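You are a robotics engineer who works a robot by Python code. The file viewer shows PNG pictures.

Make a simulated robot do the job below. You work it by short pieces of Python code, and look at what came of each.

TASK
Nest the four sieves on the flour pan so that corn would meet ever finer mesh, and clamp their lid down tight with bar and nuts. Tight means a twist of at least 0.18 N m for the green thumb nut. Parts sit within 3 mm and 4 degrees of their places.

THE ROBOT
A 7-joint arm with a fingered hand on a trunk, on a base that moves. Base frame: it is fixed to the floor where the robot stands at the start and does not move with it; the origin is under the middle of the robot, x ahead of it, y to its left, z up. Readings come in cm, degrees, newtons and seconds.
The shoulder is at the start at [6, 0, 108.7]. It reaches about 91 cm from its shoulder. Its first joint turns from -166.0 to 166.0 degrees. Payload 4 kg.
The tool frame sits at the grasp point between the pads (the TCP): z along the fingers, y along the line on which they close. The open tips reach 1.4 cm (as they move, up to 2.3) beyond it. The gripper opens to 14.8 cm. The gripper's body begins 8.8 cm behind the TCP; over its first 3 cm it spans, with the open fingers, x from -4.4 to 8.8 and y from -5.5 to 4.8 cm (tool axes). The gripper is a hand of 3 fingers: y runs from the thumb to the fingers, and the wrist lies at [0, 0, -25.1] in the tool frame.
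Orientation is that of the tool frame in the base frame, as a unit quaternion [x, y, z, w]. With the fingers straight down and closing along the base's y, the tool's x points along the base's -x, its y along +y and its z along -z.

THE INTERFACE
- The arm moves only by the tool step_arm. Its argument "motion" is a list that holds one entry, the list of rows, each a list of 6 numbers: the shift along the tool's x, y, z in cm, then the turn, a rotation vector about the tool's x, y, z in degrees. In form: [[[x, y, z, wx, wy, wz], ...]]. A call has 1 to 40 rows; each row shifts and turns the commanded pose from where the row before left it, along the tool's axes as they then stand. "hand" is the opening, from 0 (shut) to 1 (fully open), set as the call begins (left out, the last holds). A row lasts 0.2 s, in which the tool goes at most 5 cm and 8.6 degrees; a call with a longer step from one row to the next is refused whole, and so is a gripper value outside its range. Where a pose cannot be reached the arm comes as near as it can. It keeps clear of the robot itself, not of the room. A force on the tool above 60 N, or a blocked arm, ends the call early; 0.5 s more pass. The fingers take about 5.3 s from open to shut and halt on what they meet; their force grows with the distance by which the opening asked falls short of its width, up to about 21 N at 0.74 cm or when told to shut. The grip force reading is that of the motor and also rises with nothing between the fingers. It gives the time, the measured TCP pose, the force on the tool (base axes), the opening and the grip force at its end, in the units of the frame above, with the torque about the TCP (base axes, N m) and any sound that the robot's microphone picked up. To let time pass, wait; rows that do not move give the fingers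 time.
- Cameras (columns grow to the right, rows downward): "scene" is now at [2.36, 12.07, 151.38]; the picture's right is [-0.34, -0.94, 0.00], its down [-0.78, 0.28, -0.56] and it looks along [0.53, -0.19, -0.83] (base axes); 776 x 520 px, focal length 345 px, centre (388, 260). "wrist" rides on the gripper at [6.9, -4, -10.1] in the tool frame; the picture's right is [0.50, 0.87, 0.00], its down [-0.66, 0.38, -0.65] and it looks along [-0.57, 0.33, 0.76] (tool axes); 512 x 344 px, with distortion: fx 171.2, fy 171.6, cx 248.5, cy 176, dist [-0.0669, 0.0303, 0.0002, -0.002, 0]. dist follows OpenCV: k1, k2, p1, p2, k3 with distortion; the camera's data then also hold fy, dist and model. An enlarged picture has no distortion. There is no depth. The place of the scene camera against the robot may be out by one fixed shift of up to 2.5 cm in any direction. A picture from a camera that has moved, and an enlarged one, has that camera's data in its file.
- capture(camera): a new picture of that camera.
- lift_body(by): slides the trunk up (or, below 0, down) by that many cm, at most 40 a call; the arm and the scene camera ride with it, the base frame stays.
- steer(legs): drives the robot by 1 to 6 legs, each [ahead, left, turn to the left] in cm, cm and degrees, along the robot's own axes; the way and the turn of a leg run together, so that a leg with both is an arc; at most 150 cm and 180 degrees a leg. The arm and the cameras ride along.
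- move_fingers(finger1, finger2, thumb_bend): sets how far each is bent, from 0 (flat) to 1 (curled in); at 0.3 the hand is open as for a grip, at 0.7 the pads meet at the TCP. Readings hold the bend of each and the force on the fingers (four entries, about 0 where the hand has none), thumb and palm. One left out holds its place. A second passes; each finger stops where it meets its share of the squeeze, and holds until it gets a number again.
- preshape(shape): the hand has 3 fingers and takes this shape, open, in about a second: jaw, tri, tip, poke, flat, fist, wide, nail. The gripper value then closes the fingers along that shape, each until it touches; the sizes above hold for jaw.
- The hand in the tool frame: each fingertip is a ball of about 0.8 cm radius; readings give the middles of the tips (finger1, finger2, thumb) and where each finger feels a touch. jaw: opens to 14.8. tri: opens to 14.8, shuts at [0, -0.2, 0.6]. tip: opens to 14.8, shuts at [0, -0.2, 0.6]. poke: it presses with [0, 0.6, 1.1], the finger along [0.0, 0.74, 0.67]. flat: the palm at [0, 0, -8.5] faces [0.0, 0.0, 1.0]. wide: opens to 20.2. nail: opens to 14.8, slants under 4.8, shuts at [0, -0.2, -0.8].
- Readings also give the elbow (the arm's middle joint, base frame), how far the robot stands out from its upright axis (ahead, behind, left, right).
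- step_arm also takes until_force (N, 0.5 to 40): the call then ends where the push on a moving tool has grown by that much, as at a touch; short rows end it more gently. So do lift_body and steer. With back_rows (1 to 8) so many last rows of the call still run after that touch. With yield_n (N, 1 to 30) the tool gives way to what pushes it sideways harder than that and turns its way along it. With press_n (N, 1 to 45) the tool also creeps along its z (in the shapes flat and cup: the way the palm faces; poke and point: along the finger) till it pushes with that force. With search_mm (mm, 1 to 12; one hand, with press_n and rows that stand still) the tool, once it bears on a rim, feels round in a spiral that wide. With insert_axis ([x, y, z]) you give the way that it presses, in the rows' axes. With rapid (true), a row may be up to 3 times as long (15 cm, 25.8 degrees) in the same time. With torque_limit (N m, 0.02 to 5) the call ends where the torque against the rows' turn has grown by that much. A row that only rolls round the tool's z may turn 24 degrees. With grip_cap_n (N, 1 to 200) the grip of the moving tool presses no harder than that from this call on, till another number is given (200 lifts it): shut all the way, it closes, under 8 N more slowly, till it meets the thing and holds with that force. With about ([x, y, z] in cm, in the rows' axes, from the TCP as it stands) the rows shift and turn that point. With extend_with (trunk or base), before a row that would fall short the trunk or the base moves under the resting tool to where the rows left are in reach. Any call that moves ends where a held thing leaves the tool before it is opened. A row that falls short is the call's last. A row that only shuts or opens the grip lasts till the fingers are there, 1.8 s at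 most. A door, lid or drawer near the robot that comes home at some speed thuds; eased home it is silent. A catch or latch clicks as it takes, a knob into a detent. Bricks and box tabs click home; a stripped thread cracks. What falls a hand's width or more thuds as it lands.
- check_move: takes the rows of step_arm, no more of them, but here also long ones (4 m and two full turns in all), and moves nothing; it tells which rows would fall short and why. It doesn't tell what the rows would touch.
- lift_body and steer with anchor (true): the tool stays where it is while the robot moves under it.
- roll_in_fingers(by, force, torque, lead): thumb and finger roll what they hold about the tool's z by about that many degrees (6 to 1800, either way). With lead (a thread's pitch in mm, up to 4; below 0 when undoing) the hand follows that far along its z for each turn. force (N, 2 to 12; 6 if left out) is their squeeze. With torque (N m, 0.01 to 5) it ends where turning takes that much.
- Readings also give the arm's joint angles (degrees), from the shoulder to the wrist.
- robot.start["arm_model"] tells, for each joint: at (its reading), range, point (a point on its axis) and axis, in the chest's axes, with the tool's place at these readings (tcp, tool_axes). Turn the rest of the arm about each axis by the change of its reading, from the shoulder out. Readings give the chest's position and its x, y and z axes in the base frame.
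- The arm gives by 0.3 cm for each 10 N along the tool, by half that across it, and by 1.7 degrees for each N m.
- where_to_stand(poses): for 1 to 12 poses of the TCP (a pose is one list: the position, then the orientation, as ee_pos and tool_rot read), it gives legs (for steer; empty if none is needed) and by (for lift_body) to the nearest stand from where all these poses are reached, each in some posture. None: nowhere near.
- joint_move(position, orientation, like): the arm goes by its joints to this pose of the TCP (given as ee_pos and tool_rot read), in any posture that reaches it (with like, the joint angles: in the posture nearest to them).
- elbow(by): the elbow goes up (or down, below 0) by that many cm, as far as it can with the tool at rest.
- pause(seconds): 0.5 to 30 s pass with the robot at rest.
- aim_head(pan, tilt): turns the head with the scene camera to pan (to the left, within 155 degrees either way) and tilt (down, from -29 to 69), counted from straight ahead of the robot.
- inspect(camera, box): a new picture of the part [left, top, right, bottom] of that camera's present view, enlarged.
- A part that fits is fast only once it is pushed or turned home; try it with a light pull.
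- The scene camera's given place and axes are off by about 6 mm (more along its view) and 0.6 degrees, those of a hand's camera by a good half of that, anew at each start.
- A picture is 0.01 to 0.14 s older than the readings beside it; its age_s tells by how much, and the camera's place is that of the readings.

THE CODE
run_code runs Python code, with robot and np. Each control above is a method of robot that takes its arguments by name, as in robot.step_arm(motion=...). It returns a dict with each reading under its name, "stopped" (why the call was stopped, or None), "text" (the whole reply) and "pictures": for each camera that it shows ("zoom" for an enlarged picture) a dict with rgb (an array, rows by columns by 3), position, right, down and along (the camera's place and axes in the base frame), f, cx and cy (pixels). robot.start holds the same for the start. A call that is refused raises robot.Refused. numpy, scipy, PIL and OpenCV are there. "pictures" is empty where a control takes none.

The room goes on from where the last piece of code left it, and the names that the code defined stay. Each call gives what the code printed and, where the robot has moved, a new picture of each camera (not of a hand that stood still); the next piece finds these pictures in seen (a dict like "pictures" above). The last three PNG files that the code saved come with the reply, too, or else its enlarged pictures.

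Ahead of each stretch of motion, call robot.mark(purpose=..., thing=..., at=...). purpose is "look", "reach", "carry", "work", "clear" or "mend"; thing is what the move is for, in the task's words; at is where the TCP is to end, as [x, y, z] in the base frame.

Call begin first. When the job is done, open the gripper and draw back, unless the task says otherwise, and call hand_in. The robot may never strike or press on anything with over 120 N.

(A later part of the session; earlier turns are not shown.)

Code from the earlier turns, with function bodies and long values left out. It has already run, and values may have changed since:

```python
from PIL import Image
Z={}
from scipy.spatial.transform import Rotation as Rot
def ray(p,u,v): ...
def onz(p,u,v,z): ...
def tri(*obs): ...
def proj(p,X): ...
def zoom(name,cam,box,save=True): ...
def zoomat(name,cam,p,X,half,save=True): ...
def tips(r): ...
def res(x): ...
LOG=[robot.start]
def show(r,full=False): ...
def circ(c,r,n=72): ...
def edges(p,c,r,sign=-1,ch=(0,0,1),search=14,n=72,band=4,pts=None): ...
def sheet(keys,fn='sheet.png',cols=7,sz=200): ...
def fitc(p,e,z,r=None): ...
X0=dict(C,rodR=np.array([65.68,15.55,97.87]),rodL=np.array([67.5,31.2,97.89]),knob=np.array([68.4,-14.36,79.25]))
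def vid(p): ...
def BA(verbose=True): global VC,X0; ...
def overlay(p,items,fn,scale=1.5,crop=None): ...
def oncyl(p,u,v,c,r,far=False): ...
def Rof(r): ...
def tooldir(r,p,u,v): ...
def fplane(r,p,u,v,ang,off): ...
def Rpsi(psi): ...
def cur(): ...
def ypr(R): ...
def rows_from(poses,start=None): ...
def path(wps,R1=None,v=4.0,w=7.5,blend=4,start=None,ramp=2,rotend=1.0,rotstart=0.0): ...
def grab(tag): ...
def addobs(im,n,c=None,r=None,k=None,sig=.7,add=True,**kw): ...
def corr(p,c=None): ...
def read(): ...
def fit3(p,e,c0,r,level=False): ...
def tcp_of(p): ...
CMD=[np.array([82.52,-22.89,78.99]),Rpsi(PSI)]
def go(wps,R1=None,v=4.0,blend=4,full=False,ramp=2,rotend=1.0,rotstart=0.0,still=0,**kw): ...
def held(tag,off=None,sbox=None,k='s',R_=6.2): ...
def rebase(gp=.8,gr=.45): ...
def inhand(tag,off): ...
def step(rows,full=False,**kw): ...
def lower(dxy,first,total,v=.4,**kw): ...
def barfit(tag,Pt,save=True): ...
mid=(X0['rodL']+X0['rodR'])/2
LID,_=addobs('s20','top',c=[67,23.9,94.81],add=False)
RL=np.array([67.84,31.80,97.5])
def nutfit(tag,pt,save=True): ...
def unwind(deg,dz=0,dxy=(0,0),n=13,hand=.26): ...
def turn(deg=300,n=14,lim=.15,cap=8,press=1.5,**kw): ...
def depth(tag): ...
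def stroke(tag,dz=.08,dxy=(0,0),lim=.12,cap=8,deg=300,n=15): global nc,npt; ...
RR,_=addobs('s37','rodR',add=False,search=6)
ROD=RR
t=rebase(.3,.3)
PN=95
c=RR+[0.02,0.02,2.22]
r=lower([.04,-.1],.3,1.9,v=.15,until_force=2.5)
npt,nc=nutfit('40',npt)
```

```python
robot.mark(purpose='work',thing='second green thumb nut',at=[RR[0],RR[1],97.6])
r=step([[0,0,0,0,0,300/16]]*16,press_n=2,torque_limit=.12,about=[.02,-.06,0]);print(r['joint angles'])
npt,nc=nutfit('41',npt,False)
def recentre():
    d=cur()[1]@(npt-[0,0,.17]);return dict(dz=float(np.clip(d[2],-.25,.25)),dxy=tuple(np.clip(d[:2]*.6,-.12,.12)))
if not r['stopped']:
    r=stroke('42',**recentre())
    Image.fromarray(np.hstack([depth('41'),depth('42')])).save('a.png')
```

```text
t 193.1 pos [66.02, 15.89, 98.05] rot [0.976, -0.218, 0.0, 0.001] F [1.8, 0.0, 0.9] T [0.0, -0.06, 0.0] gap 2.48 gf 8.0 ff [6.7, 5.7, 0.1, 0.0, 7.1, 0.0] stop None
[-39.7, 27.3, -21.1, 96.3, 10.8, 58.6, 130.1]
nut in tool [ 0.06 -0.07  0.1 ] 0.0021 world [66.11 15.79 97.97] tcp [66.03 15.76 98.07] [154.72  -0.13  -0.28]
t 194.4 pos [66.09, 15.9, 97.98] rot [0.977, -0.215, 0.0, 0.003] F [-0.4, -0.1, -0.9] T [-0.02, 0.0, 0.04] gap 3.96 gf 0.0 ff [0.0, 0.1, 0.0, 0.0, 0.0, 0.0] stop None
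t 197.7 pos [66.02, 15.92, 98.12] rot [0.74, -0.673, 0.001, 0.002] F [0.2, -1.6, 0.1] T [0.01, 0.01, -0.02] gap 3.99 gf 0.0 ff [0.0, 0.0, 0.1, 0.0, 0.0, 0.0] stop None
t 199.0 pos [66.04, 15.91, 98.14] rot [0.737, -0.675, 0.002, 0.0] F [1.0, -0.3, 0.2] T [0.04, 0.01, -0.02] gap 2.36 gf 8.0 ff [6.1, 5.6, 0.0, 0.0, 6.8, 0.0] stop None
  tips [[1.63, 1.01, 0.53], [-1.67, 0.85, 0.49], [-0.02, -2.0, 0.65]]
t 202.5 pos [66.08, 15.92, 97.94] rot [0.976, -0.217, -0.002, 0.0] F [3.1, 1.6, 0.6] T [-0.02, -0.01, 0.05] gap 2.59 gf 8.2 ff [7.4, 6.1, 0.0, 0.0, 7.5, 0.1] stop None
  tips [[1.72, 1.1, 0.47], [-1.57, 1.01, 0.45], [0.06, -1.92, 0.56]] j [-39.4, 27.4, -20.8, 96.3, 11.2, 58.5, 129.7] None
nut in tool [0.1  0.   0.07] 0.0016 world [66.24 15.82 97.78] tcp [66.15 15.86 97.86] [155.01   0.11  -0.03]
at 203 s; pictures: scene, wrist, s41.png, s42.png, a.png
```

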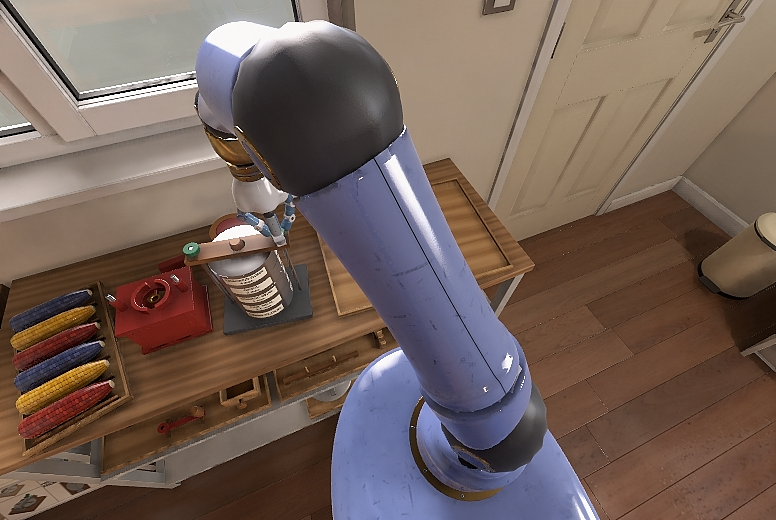

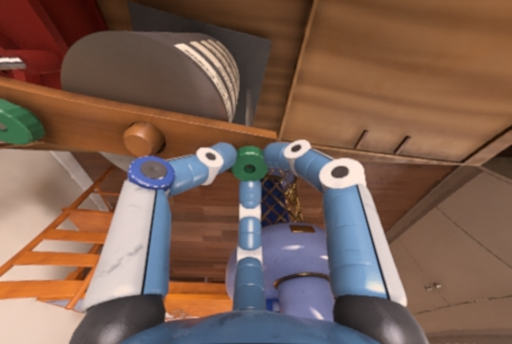

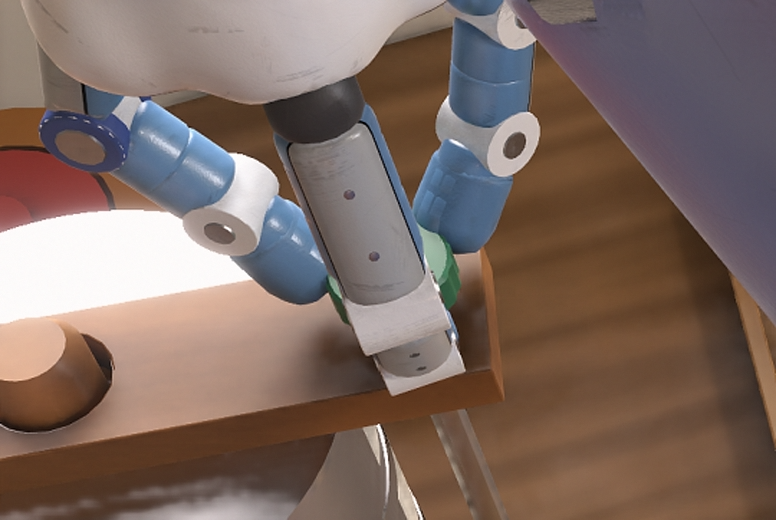

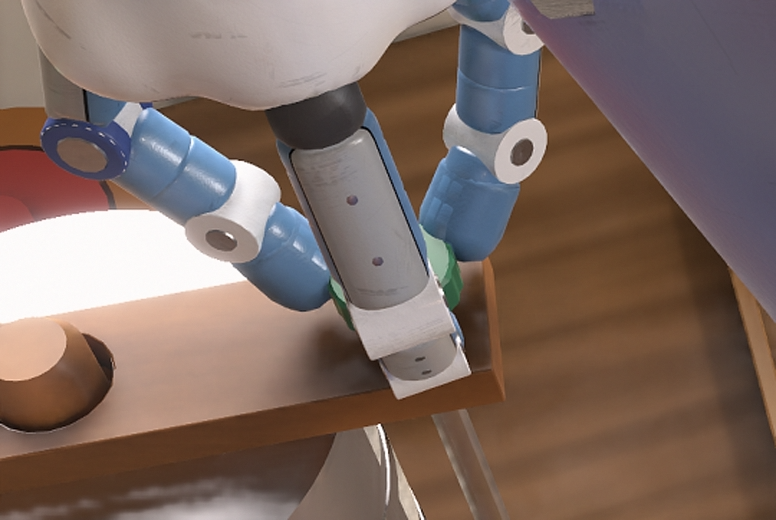

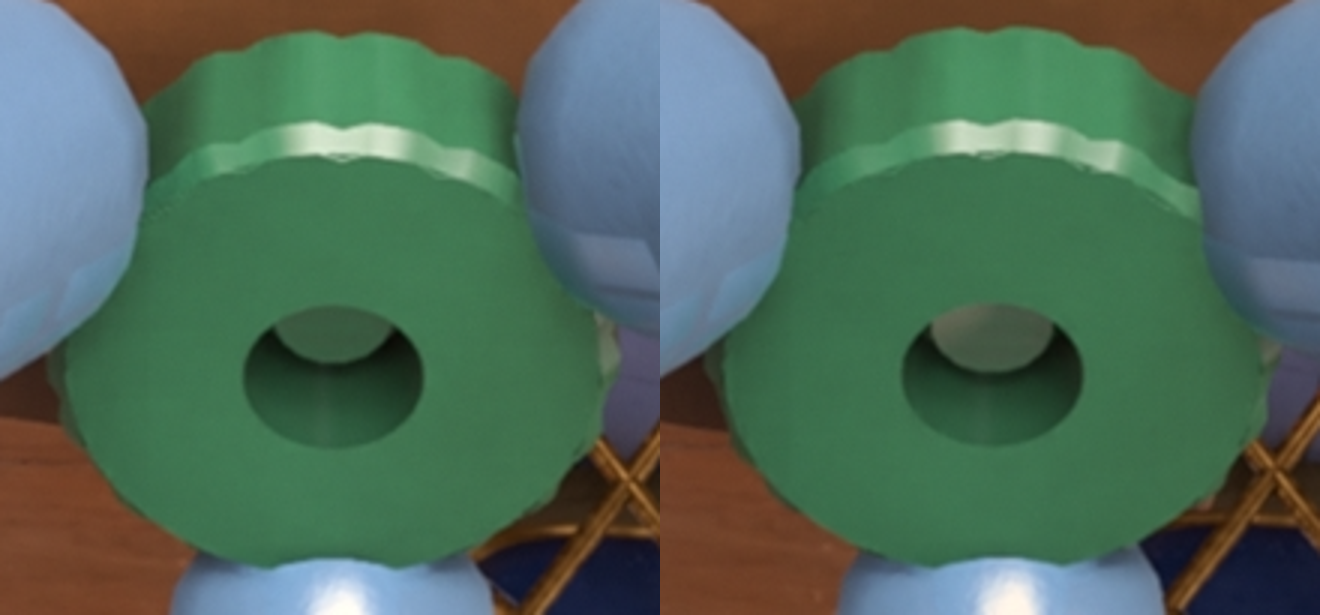

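```python
r=stroke('43',**recentre())
if not r['stopped']:
    r=stroke('44',**recentre())
    Image.fromarray(np.hstack([depth('43'),depth('44')])).save('a.png')
```

```text
t 203.8 pos [66.07, 15.92, 97.92] rot [0.976, -0.217, -0.002, 0.0] F [0.4, -0.1, -0.3] T [-0.02, -0.02, -0.04] gap 3.85 gf 0.1 ff [0.1, 0.0, 0.0, 0.0, 0.1, 0.1] stop None
t 207.1 pos [66.05, 15.96, 97.94] rot [0.74, -0.673, 0.002, 0.002] F [-0.2, 0.4, 0.1] T [-0.03, 0.02, -0.02] gap 3.88 gf 0.0 ff [0.0, 0.0, 0.0, 0.0, 0.0, 0.0] stop None
t 208.3 pos [66.07, 15.93, 97.93] rot [0.737, -0.676, 0.001, 0.001] F [0.8, -0.7, 0.3] T [-0.05, 0.01, -0.03] gap 2.44 gf 5.6 ff [5.3, 3.9, 0.0, 0.1, 4.6, 0.0] stop None
  tips [[1.67, 1.01, 0.59], [-1.63, 0.88, 0.49], [0.06, -1.88, 0.65]]
t 211.8 pos [66.06, 15.9, 97.8] rot [0.976, -0.22, 0.0, -0.001] F [-0.3, -0.6, 0.6] T [0.01, -0.01, 0.04] gap 2.41 gf 5.5 ff [7.8, 6.5, 0.0, 0.1, 6.2, 0.0] stop None
  tips [[1.58, 1.03, 0.55], [-1.62, 1.0, 0.58], [0.01, -1.9, 0.53]] j [-39.5, 27.5, -21.0, 96.5, 11.3, 58.1, 129.7] None
nut in tool [ 0.1  -0.03 -0.01] 0.0016 world [66.17 15.92 97.82] tcp [66.07 15.94 97.81] [154.74   0.05   0.1 ]
t 213.1 pos [66.05, 15.94, 97.75] rot [0.976, -0.217, -0.001, -0.001] F [0.1, 0.8, -0.8] T [0.01, 0.0, 0.01] gap 3.67 gf 0.1 ff [0.0, 0.0, 0.0, 0.1, 0.0, 0.1] stop None
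t 216.4 pos [66.06, 15.88, 97.89] rot [0.74, -0.673, 0.001, 0.001] F [0.3, 0.4, -0.2] T [-0.02, 0.01, 0.0] gap 3.73 gf 0.0 ff [0.0, 0.1, 0.1, 0.0, 0.0, 0.0] stop None
t 217.7 pos [66.05, 15.79, 98.02] rot [0.738, -0.674, 0.0, 0.001] F [-0.3, -0.9, -0.4] T [-0.02, -0.01, -0.01] gap 2.35 gf 8.2 ff [7.5, 6.9, 0.0, 0.1, 6.4, 0.0] stop None
  tips [[1.61, 0.92, 0.58], [-1.78, 1.04, 0.45], [-0.01, -1.93, 0.58]]
t 221.2 pos [66.25, 15.89, 97.69] rot [0.976, -0.217, -0.001, 0.0] F [-0.3, -0.2, 0.9] T [0.02, 0.0, 0.03] gap 2.35 gf 7.8 ff [7.5, 7.9, 0.0, 0.0, 7.0, 0.0] stop None
  tips [[1.61, 0.92, 0.58], [-1.76, 0.94, 0.6], [-0.01, -1.93, 0.58]] j [-39.3, 27.7, -20.9, 96.4, 11.4, 58.1, 129.3] None
nut in tool [ 0.02 -0.04  0.04] 0.0017 world [66.14 15.94 97.65] tcp [66.1  15.91 97.69] [154.95   0.05   0.12]
at 221 s; pictures: scene, wrist, s43.png, s44.png, a.png
```

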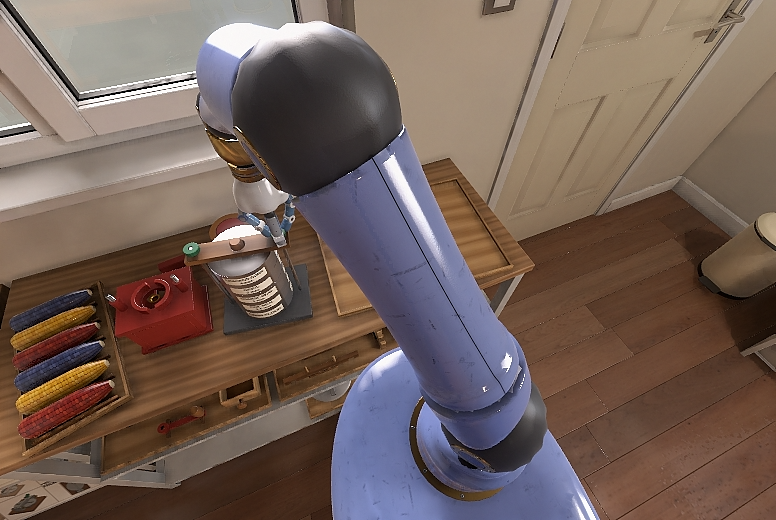

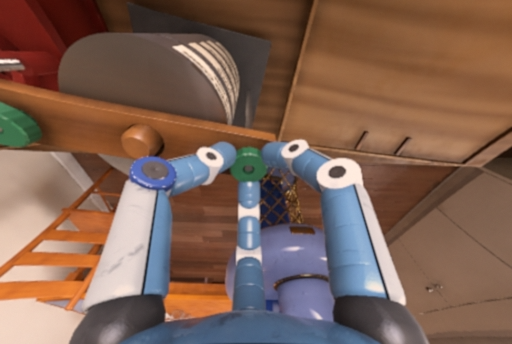

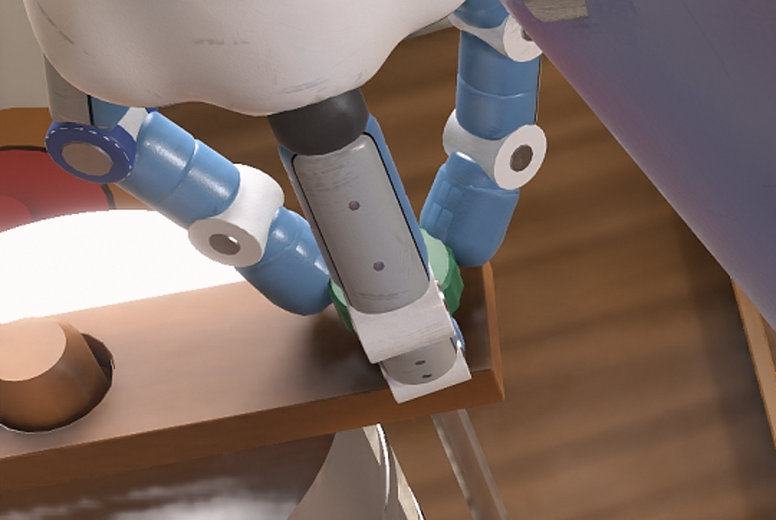

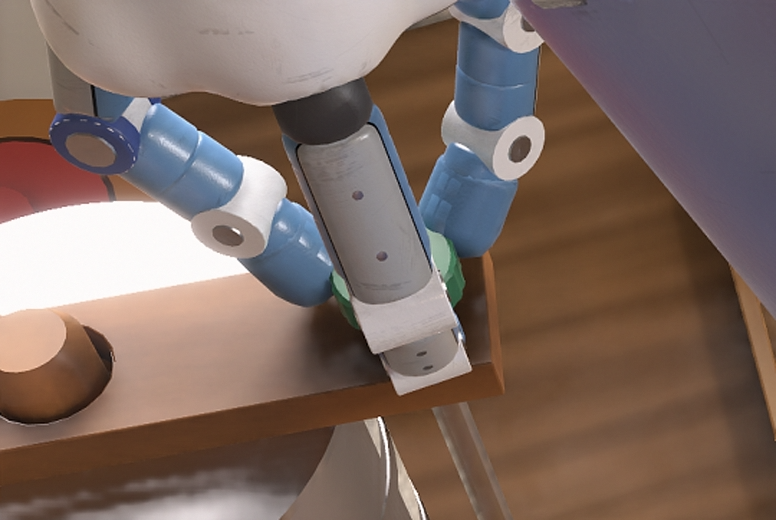

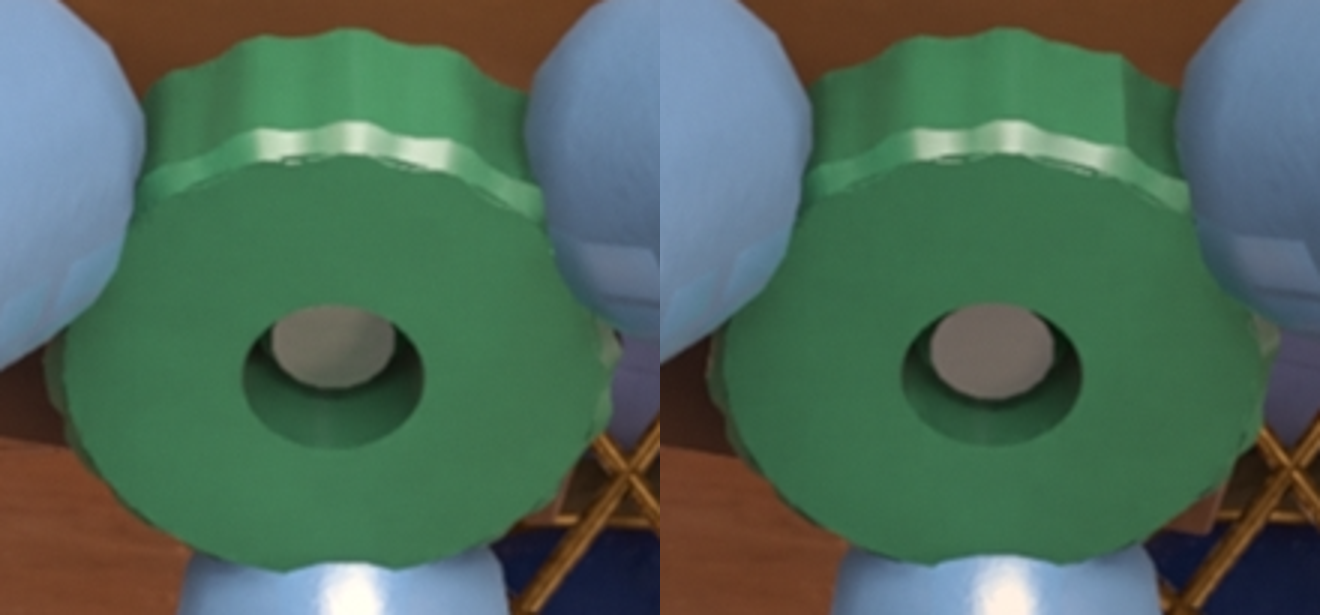

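```python
k=recentre();k['dz']+=.03
step([[0.]*6],hand=.26);unwind(300,**k)
r=step([[0.]*6],hand=0.0,grip_cap_n=15)
r=step([[0,0,0,0,0,20.]]*10+[[0,0,0,0,0,12.]]*2+[[0,0,0,0,0,7.]]*15,True,press_n=1.5,torque_limit=.24)
npt,nc=nutfit('45',npt,False)
Image.fromarray(np.hstack([depth('44'),depth('45')])).save('a.png')
zoomat('s45b','scene',corr(Z['S35']),mid-[0,0,1],62,True);
```

```text
t 222.4 pos [66.25, 15.91, 97.66] rot [0.977, -0.213, -0.001, 0.0] F [-0.5, -0.2, -0.3] T [0.0, 0.01, 0.02] gap 3.74 gf 0.1 ff [0.0, 0.0, 0.1, 0.0, 0.0, 0.0] stop None
t 225.8 pos [66.04, 16.0, 97.79] rot [0.74, -0.672, 0.003, 0.001] F [-0.2, -0.4, -0.1] T [-0.02, -0.03, 0.0] gap 3.79 gf 0.1 ff [0.0, 0.0, 0.0, 0.0, 0.0, 0.0] stop None
t 227.2 pos [66.06, 15.97, 97.76] rot [0.739, -0.673, 0.002, 0.002] F [0.3, 0.2, -0.2] T [-0.03, -0.01, 0.01] gap 2.33 gf 10.2 ff [10.2, 8.9, 0.0, 0.1, 9.8, 0.0] stop None
time: 233.0
ee_pos: [66.07, 16.02, 97.57]
tool_rot: [0.892, -0.452, 0.0, -0.003]
ft_force: [0.5, -0.8, 2.7]
torque: [-0.06, -0.03, 0.14]
finger_gap: 2.3
grasp_force: 14.5
shape: tip
bend: [0.64, 0.65, 0.64]
finger forces: [15.6, 12.8, 0.1, 0.0, 15.0, 0.1]
fingertips: [[1.79, 0.92, 0.62], [-1.53, 1.0, 0.48], [0.04, -1.95, 0.47]]
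touch: [[1.3, 0.65, 0.62], [-1.12, 0.66, 0.46], [0.01, -1.45, 0.51]]
joint angles: [-44.2, 28.6, -27.3, 96.9, 15.1, 58.1, 155.4]
elbow: [37.56, 8.97, 136.67]
joints allow a turn about the tool's z of: [50.0, -360.0]
trunk travel left (down, up): [-52.2, 6.8]
robot x, y, heading: [16.71, -2.9, -0.2]
stands out: [59.4, 31.7, 31.6, 29.2]
chest position: [16.53, -2.81, 108.66]
chest axes: [[1.0, -0.0033, 0.0001], [0.0033, 1.0, 0.0], [-0.0001, 0.0, 1.0]]
head pan, tilt: [-19.9, 55.6]
nut in tool [ 0.14 -0.03 -0.01] 0.0017 world [66.12 15.93 97.54] tcp [66.01 16.03 97.53] [126.18  -0.13   0.18]
at 233 s; pictures: scene, wrist, s45.png, a.png, s45b.png
```

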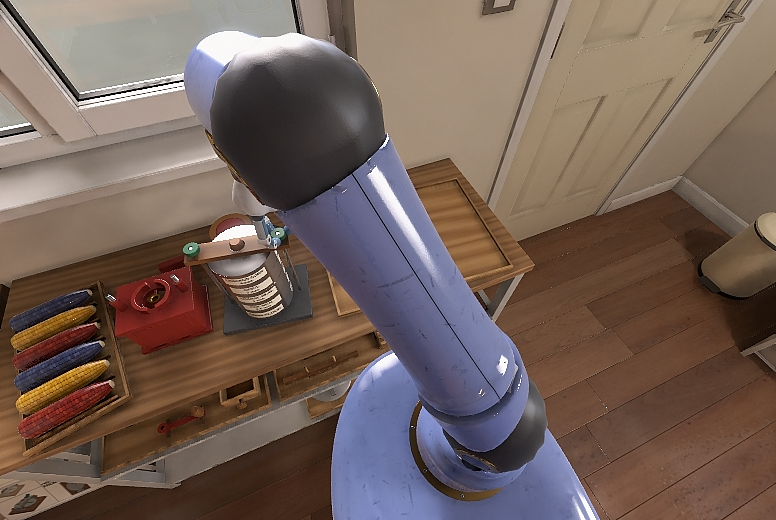

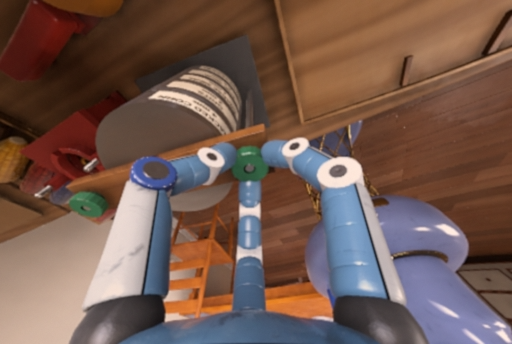

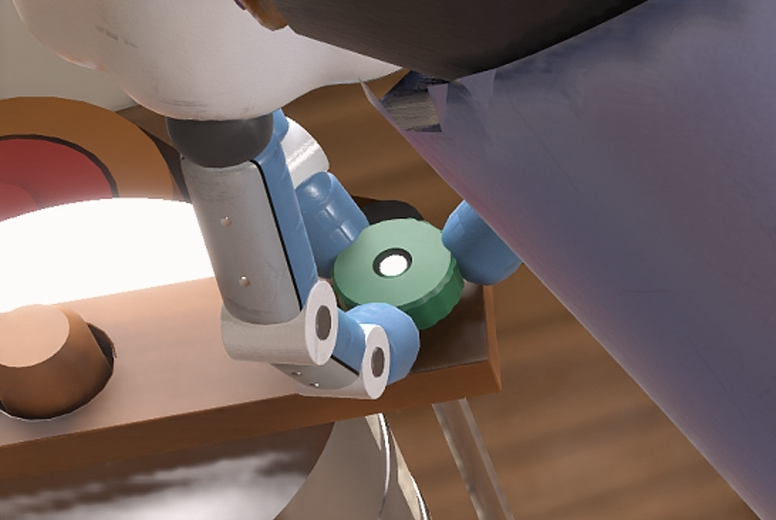

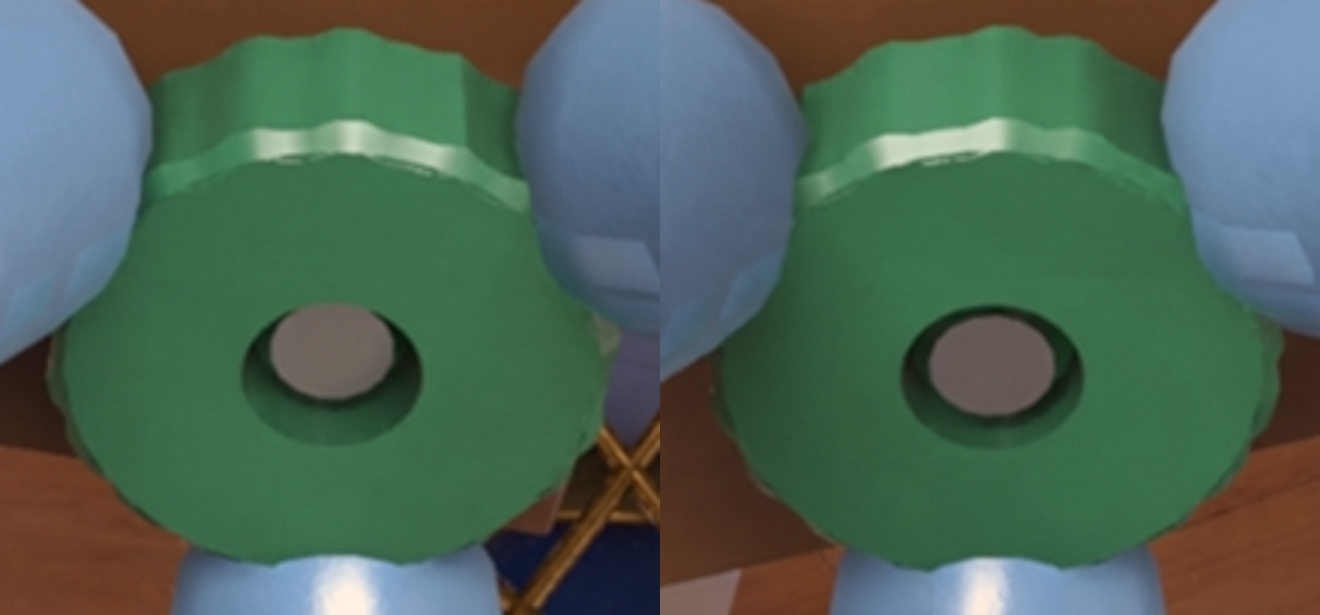

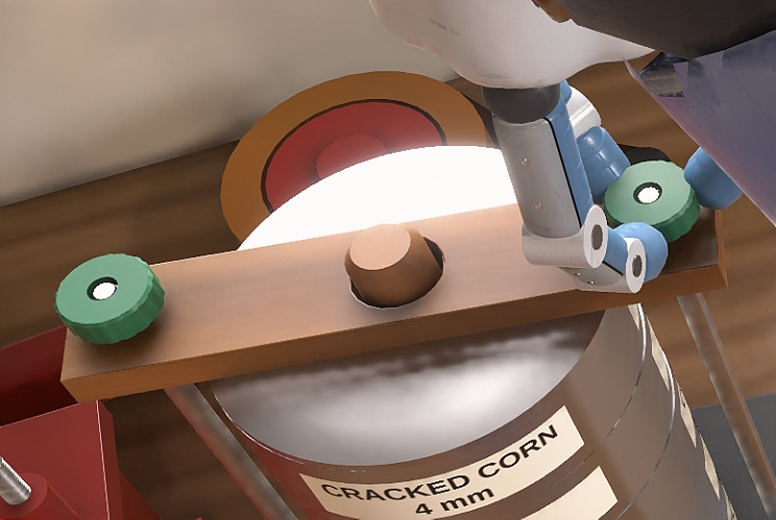

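```python
r=step([[0,0,0,0,0,4.]]*9,True,torque_limit=.13)
npt,nc=nutfit('46',npt,False)
Image.fromarray(np.hstack([depth('45'),depth('46')])).save('a.png')
```

```text
time: 235.7
ee_pos: [66.13, 16.04, 97.57]
tool_rot: [0.711, -0.704, 0.0, 0.001]
ft_force: [-1.6, -2.8, 3.5]
torque: [-0.03, 0.05, 0.26]
finger_gap: 2.34
grasp_force: 15.0
shape: tip
bend: [0.64, 0.65, 0.64]
finger forces: [17.0, 14.6, 0.1, 0.0, 14.4, 0.1]
fingertips: [[1.79, 0.92, 0.62], [-1.46, 0.87, 0.52], [-0.01, -1.78, 0.51]]
touch: [[1.26, 0.69, 0.65], [-1.12, 0.64, 0.52], [0.06, -1.29, 0.51]]
joint angles: [-66.2, 42.0, -62.4, 96.3, 39.9, 67.2, 172.5]
elbow: [35.36, 17.4, 132.68]
joints allow a turn about the tool's z of: [10.0, -360.0]
trunk travel left (down, up): [-52.2, 6.8]
robot x, y, heading: [16.7, -2.9, -0.2]
stands out: [55.7, 31.7, 31.6, 29.2]
chest position: [16.7, -2.92, 108.82]
chest axes: [[1.0, -0.0033, 0.0003], [0.0033, 1.0, 0.0], [-0.0003, 0.0, 1.0]]
head pan, tilt: [-19.9, 55.6]
nut in tool [0.13 0.   0.01] 0.0023 world [66.19 15.89 97.51] tcp [66.19 16.02 97.52] [90.5   0.11 -0.23]
at 236 s; pictures: scene, wrist, s46.png, a.png
```

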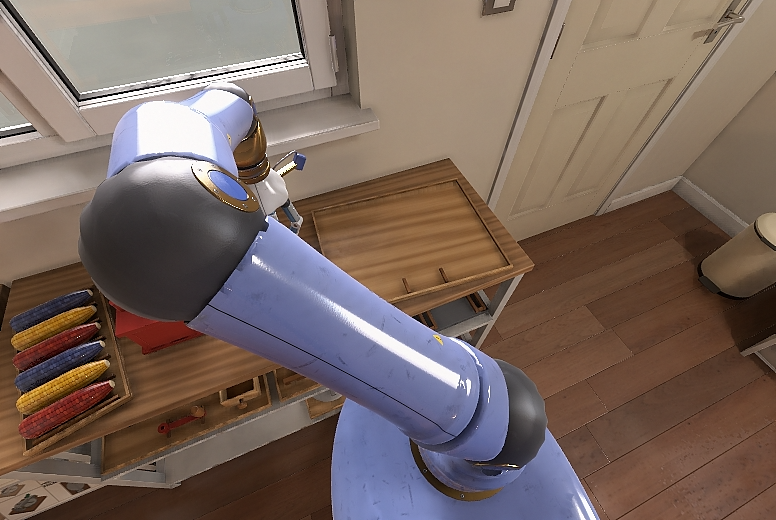

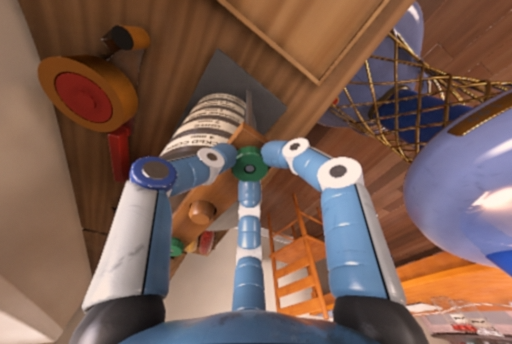

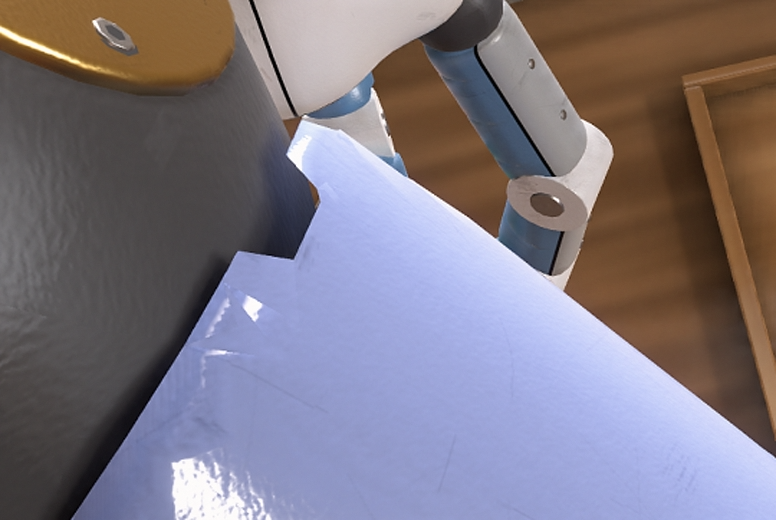

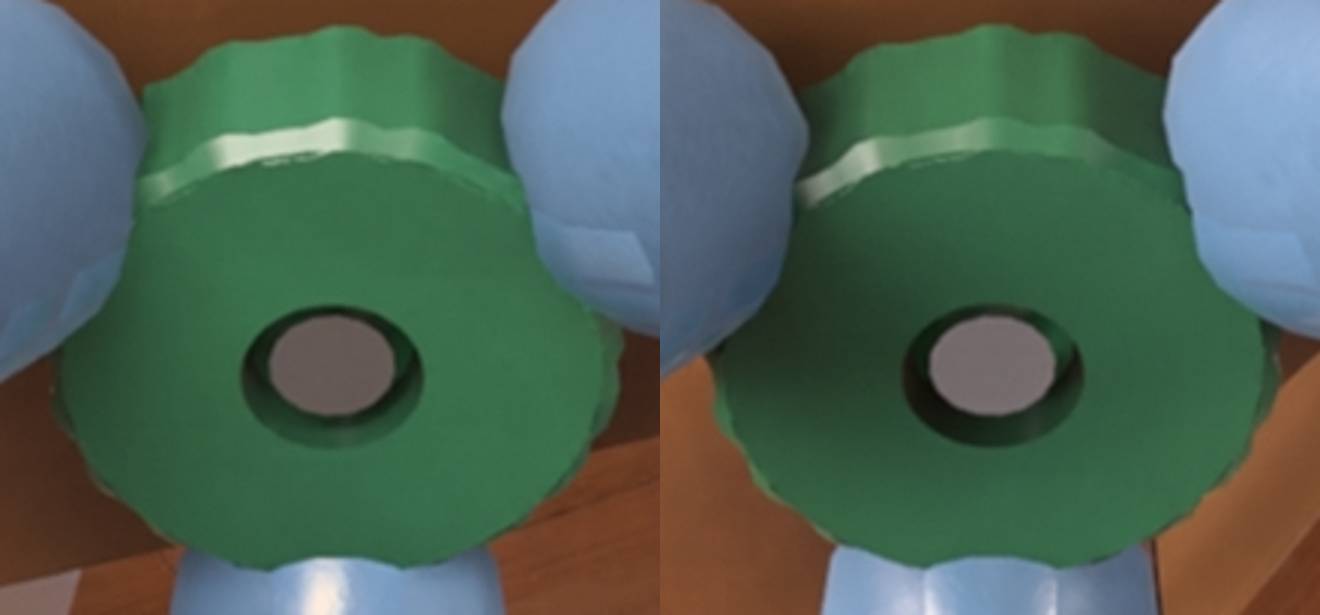

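```python
t=rebase(.7,.5);print(ypr(CMD[1]))
robot.mark(purpose='clear',thing='second green thumb nut',at=[t[0],t[1],101.5])
step([[0.]*6],hand=.28)
c=np.array([67.88,31.78,97.72])
robot.mark(purpose='reach',thing='green thumb nut',at=list(c))
st=tuple(CMD);ps=path([[t[0],t[1],102],[c[0],c[1],102],c],None,v=2.0,blend=2.2,start=st);n=len(ps)
w=np.ones(n);w[0]=.4;w[-3:]=[.6,.2,0];w=w/w.sum()*255;print(n,w.max())
ps=[(p,st[1]@Rot.from_euler('z',-a,degrees=True).as_matrix()) for (p,_),a in zip(ps,np.cumsum(w))]
rows=[x[:3]+[0.,0.,x[5]] for x in rows_from(ps,st)]
r=step(rows+[[0.]*6]);print(r['joint angles'])
ROD=RL
npt,nc=nutfit('47',np.array([0,0,.15]),True)
```

```text
rebase d [ 0.09  0.01 -0.03] [ 0.54  0.09 -0.16]
[90.27  0.05 -0.08]
t 237.3 pos [66.14, 16.05, 97.54] rot [0.711, -0.704, 0.0, 0.002] F [0.3, 0.8, -0.2] T [-0.02, -0.03, -0.01] gap 4.12 gf 0.1 ff [0.0, 0.0, 0.0, 0.0, 0.0, 0.0] stop None
14 22.767857142857142
Traceback (most recent call last):
  File "code67", line 11, in <module>
    r=step(rows+[[0.]*6]);print(r['joint angles'])
  File "code26", line 3, in step
    r=show(robot.step_arm(motion=[rows],**kw),full)
           ~~~~~~~~~~~~~~^^^^^^^^^^^^^^^^^^^^
Refused: row 1 steps farther than a row can; nothing moved
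at 237 s; pictures: scene, wrist
```

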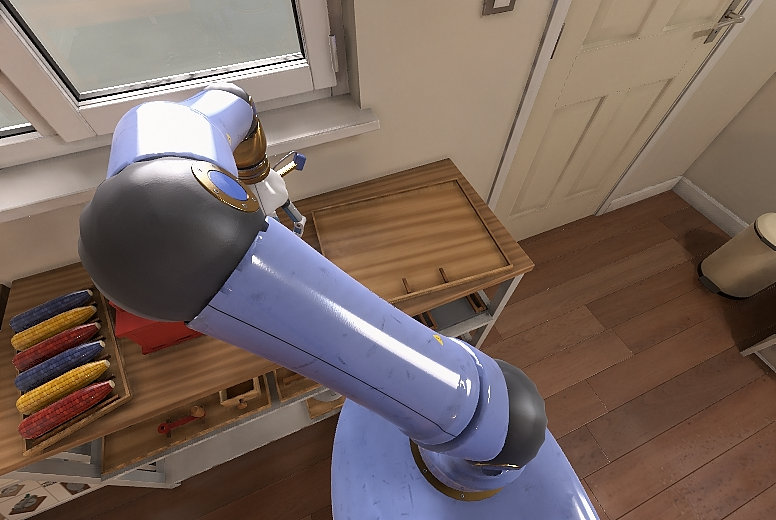

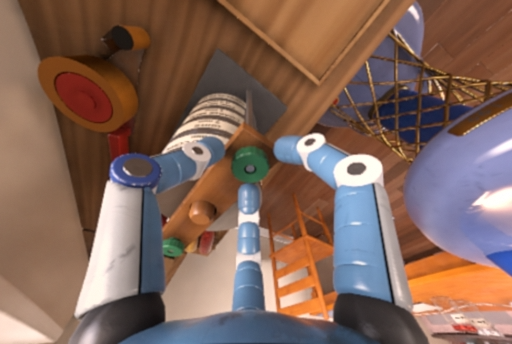

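```python
st=tuple(CMD);ps=path([[t[0],t[1],102],[c[0],c[1],102],c],None,v=.95,blend=2.2,start=st);n=len(ps)
w=np.ones(n);w[0]=.5;w[-2:]=[.5,0];w=w*8.4;print(n,w.sum())
ps=[(p,st[1]@Rot.from_euler('z',-a,degrees=True).as_matrix()) for (p,_),a in zip(ps,np.cumsum(w))]
r=step(rows_from(ps,st)+[[0.]*6]);print(r['joint angles'])
ROD=RL
npt,nc=nutfit('47',np.array([0,0,.15]),True)
```

```text
27 210.00000000000003
t 243.2 pos [67.94, 31.75, 97.68] rot [0.499, 0.867, -0.001, 0.001] F [-0.5, 0.1, 0.1] T [-0.02, 0.0, 0.02] gap 4.13 gf 0.1 ff [0.1, 0.0, 0.0, 0.1, 0.0, 0.0] stop None
[-46.8, 43.5, -16.1, 68.6, 11.7, 69.5, 0.4]
nut in tool [0.03 0.1  0.16] 0.0025 world [67.84 31.7  97.4 ] tcp [67.77 31.63 97.56] [-59.8    0.1   -0.01]
at 243 s; pictures: scene, wrist, n.png, s47.png
```

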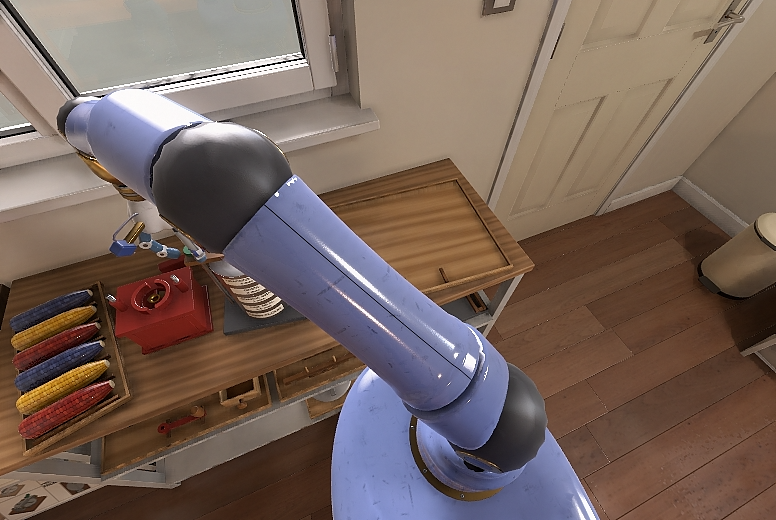

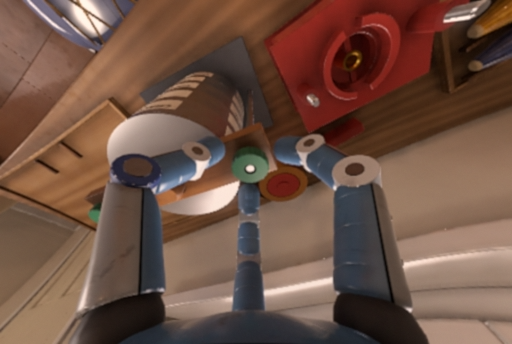

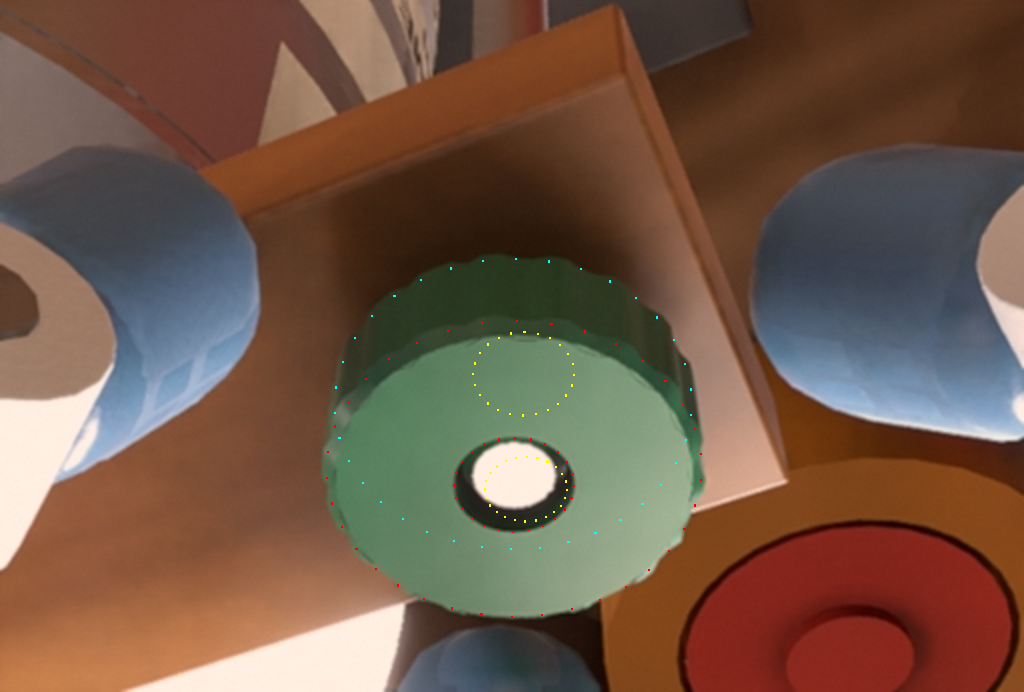

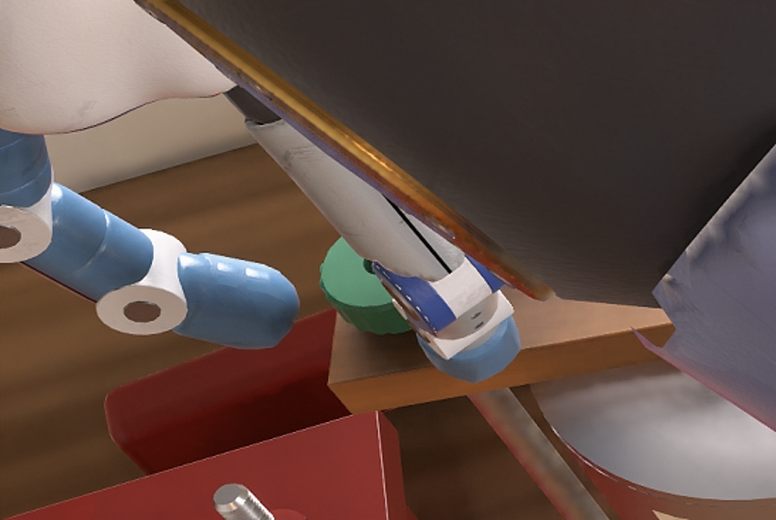

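```python
robot.mark(purpose='work',thing='green thumb nut',at=list(c))
r=step([[0.]*6],hand=0.0,grip_cap_n=15);print(r['fingertips'])
r=step([[0,0,0,0,0,5.]]*28,True,torque_limit=.26,about=[.02,.08,0])
npt,nc=nutfit('48',npt,False)
Image.fromarray(np.hstack([depth('47'),depth('48')])).save('a.png')
```

```text
t 245.1 pos [67.92, 31.75, 97.63] rot [0.499, 0.867, -0.001, 0.001] F [0.5, 1.7, 0.2] T [0.05, 0.02, -0.01] gap 2.36 gf 10.3 ff [10.6, 8.9, 0.1, 0.0, 8.5, 0.1] stop None
[[1.72, 1.0, 0.67], [-1.55, 0.98, 0.59], [0.05, -1.81, 0.49]]
time: 250.5
ee_pos: [67.87, 31.85, 97.51]
tool_rot: [0.898, 0.44, -0.001, -0.002]
ft_force: [-0.7, 0.9, 0.0]
torque: [0.01, 0.01, 0.22]
finger_gap: 2.34
grasp_force: 15.1
shape: tip
bend: [0.64, 0.64, 0.63]
finger forces: [13.3, 15.1, 0.0, 0.0, 13.4, 0.1]
fingertips: [[1.6, 0.92, 0.66], [-1.65, 0.9, 0.54], [-0.01, -1.89, 0.53]]
touch: [[1.27, 0.73, 0.58], [-1.25, 0.61, 0.55], [-0.07, -1.32, 0.53]]
joint angles: [-54.4, 46.0, -30.6, 68.5, 23.0, 71.3, 61.9]
elbow: [39.57, 17.25, 129.66]
joints allow a turn about the tool's z of: [120.0, -260.0]
trunk travel left (down, up): [-52.3, 6.7]
robot x, y, heading: [16.71, -2.9, -0.2]
stands out: [57.0, 31.7, 45.7, 29.2]
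chest position: [16.63, -2.8, 108.63]
chest axes: [[1.0, -0.0033, -0.0001], [0.0033, 1.0, -0.0003], [0.0001, 0.0003, 1.0]]
head pan, tilt: [-19.9, 55.6]
stopped in row 15: the torque grew by the amount asked; the commanded pose is now the measured one
nut in tool [-0.    0.01  0.09] 0.0013 world [67.9  31.72 97.44] tcp [67.89 31.73 97.53] [-127.78    0.12    0.26]
at 251 s; pictures: scene, wrist, s48.png, a.png
```

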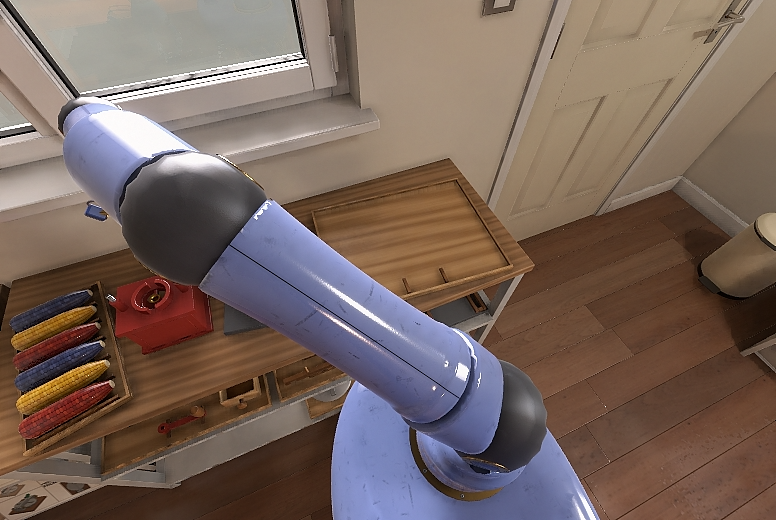

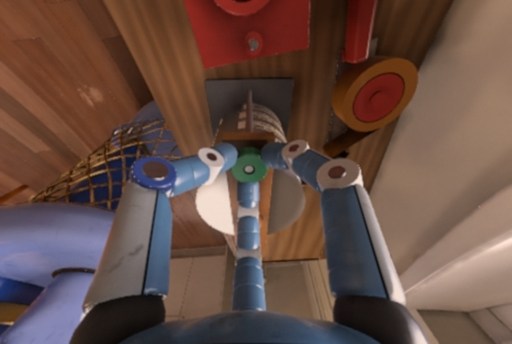

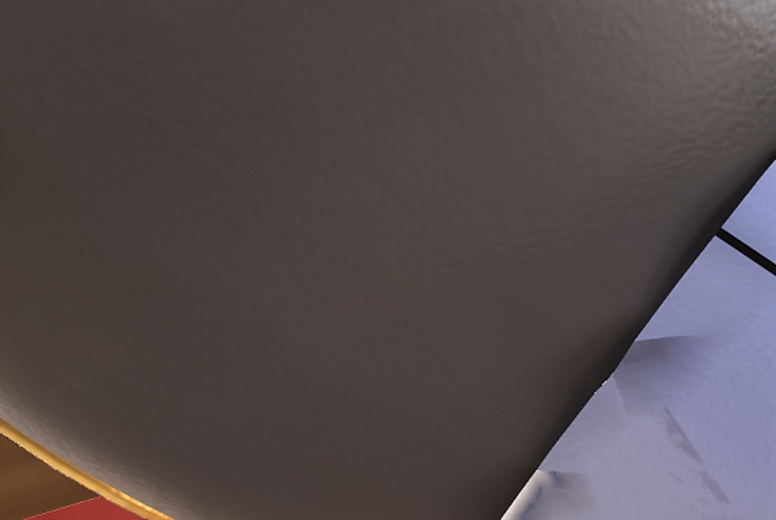

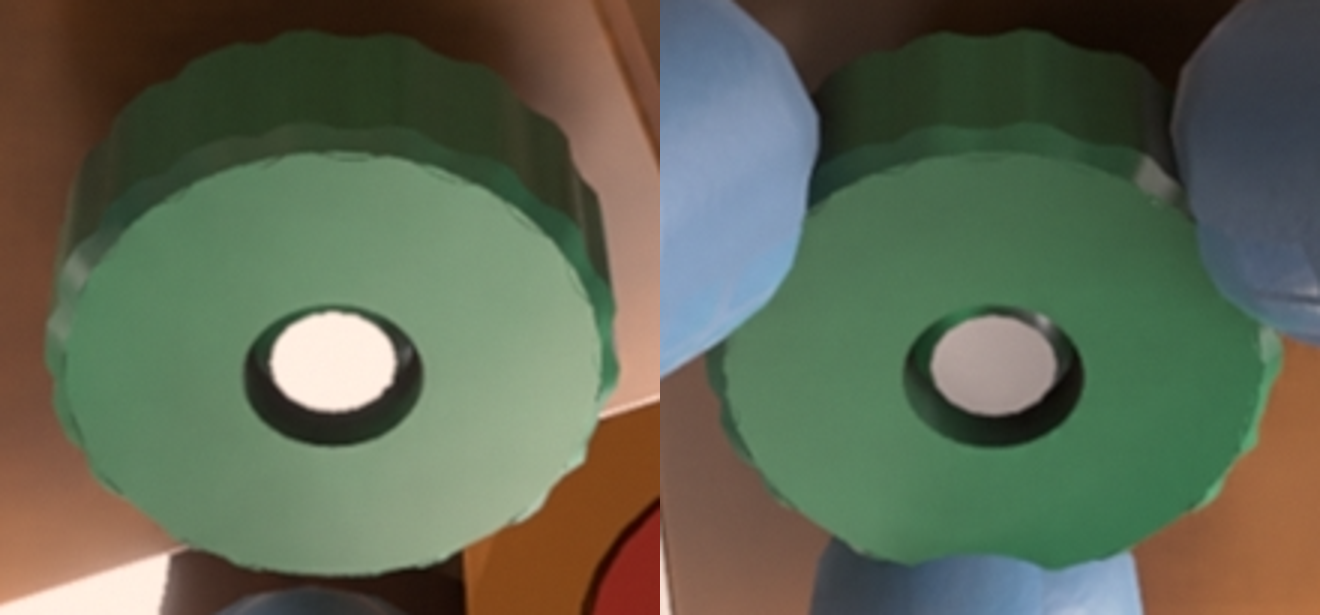

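```python
r=step([[0,0,0,0,0,4.]]*2,torque_limit=.1);print([k for k in r if 'sound' in k or 'heard' in k])
print([ (x['time'],l) for x in LOG for l in x['text'].splitlines() if any(w in l.lower() for w in('sound','crack','thud','click','heard'))])
```

```text
t 251.3 pos [67.87, 31.84, 97.53] rot [0.926, 0.378, -0.001, -0.001] F [-0.6, 0.5, -0.5] T [-0.01, -0.01, 0.3] gap 2.31 gf 15.1 ff [14.2, 14.6, 0.0, 0.1, 14.5, 0.0] stop None
[]
[]
at 251 s; pictures: scene, wrist
```

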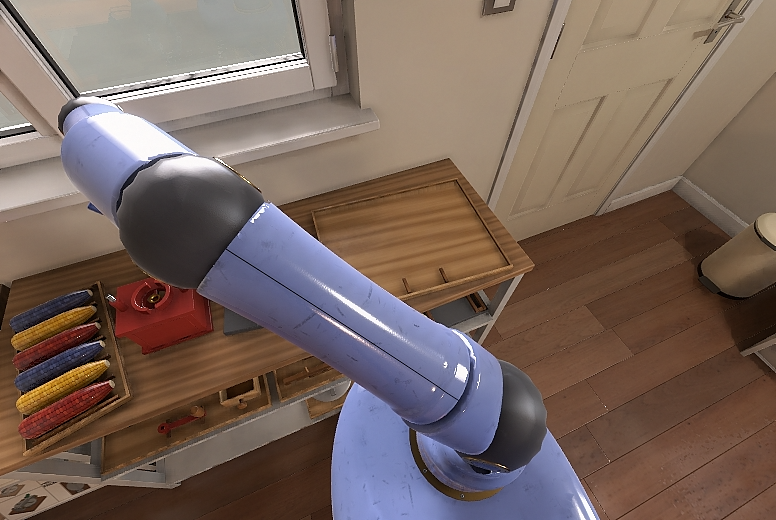

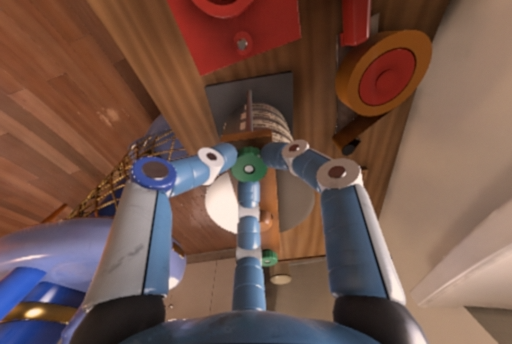

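```python
t=rebase(.7,.5)
robot.mark(purpose='clear',thing='green thumb nut',at=[58,-4,106])
step([[0.]*6],hand=.3)
r=go([[t[0],t[1],106],[58,-4,106]],-65,blend=4,hand=1.0,still=1,rotstart=.08)
q=zoomat('fin','scene',corr(Z['S35']),[67,23.8,87.5],80,True)
q=zoomat('fin2','scene',corr(Z['S35']),mid-[0,0,1],62,True)
addobs('fin2','top',c=LID,add=False,search=5);print(mid)
```

```text
rebase d [ 0.05 -0.05  0.06] [ 0.17 -0.1  -0.04]
t 252.8 pos [67.85, 31.98, 97.58] rot [0.927, 0.375, 0.0, -0.002] F [0.1, 0.4, 0.1] T [0.0, 0.0, 0.04] gap 4.37 gf 0.1 ff [0.0, 0.0, 0.0, 0.0, 0.0, 0.0] stop None
t 256.0 pos [57.52, -3.89, 105.97] rot [0.542, 0.84, 0.0, -0.002] F [0.1, -0.4, 0.6] T [-0.01, 0.02, 0.0] gap 14.67 gf 0.2 ff [0.0, 0.1, 0.0, 0.0, 0.1, 0.0] stop None
fin2 top [66.9  23.88 94.81] r 6.229 md 0.006 n 51 diff [-0.03  0.02  0.  ]
[66.94 23.82 97.5 ]
at 256 s; pictures: scene, wrist, fin.png, fin2.png
```

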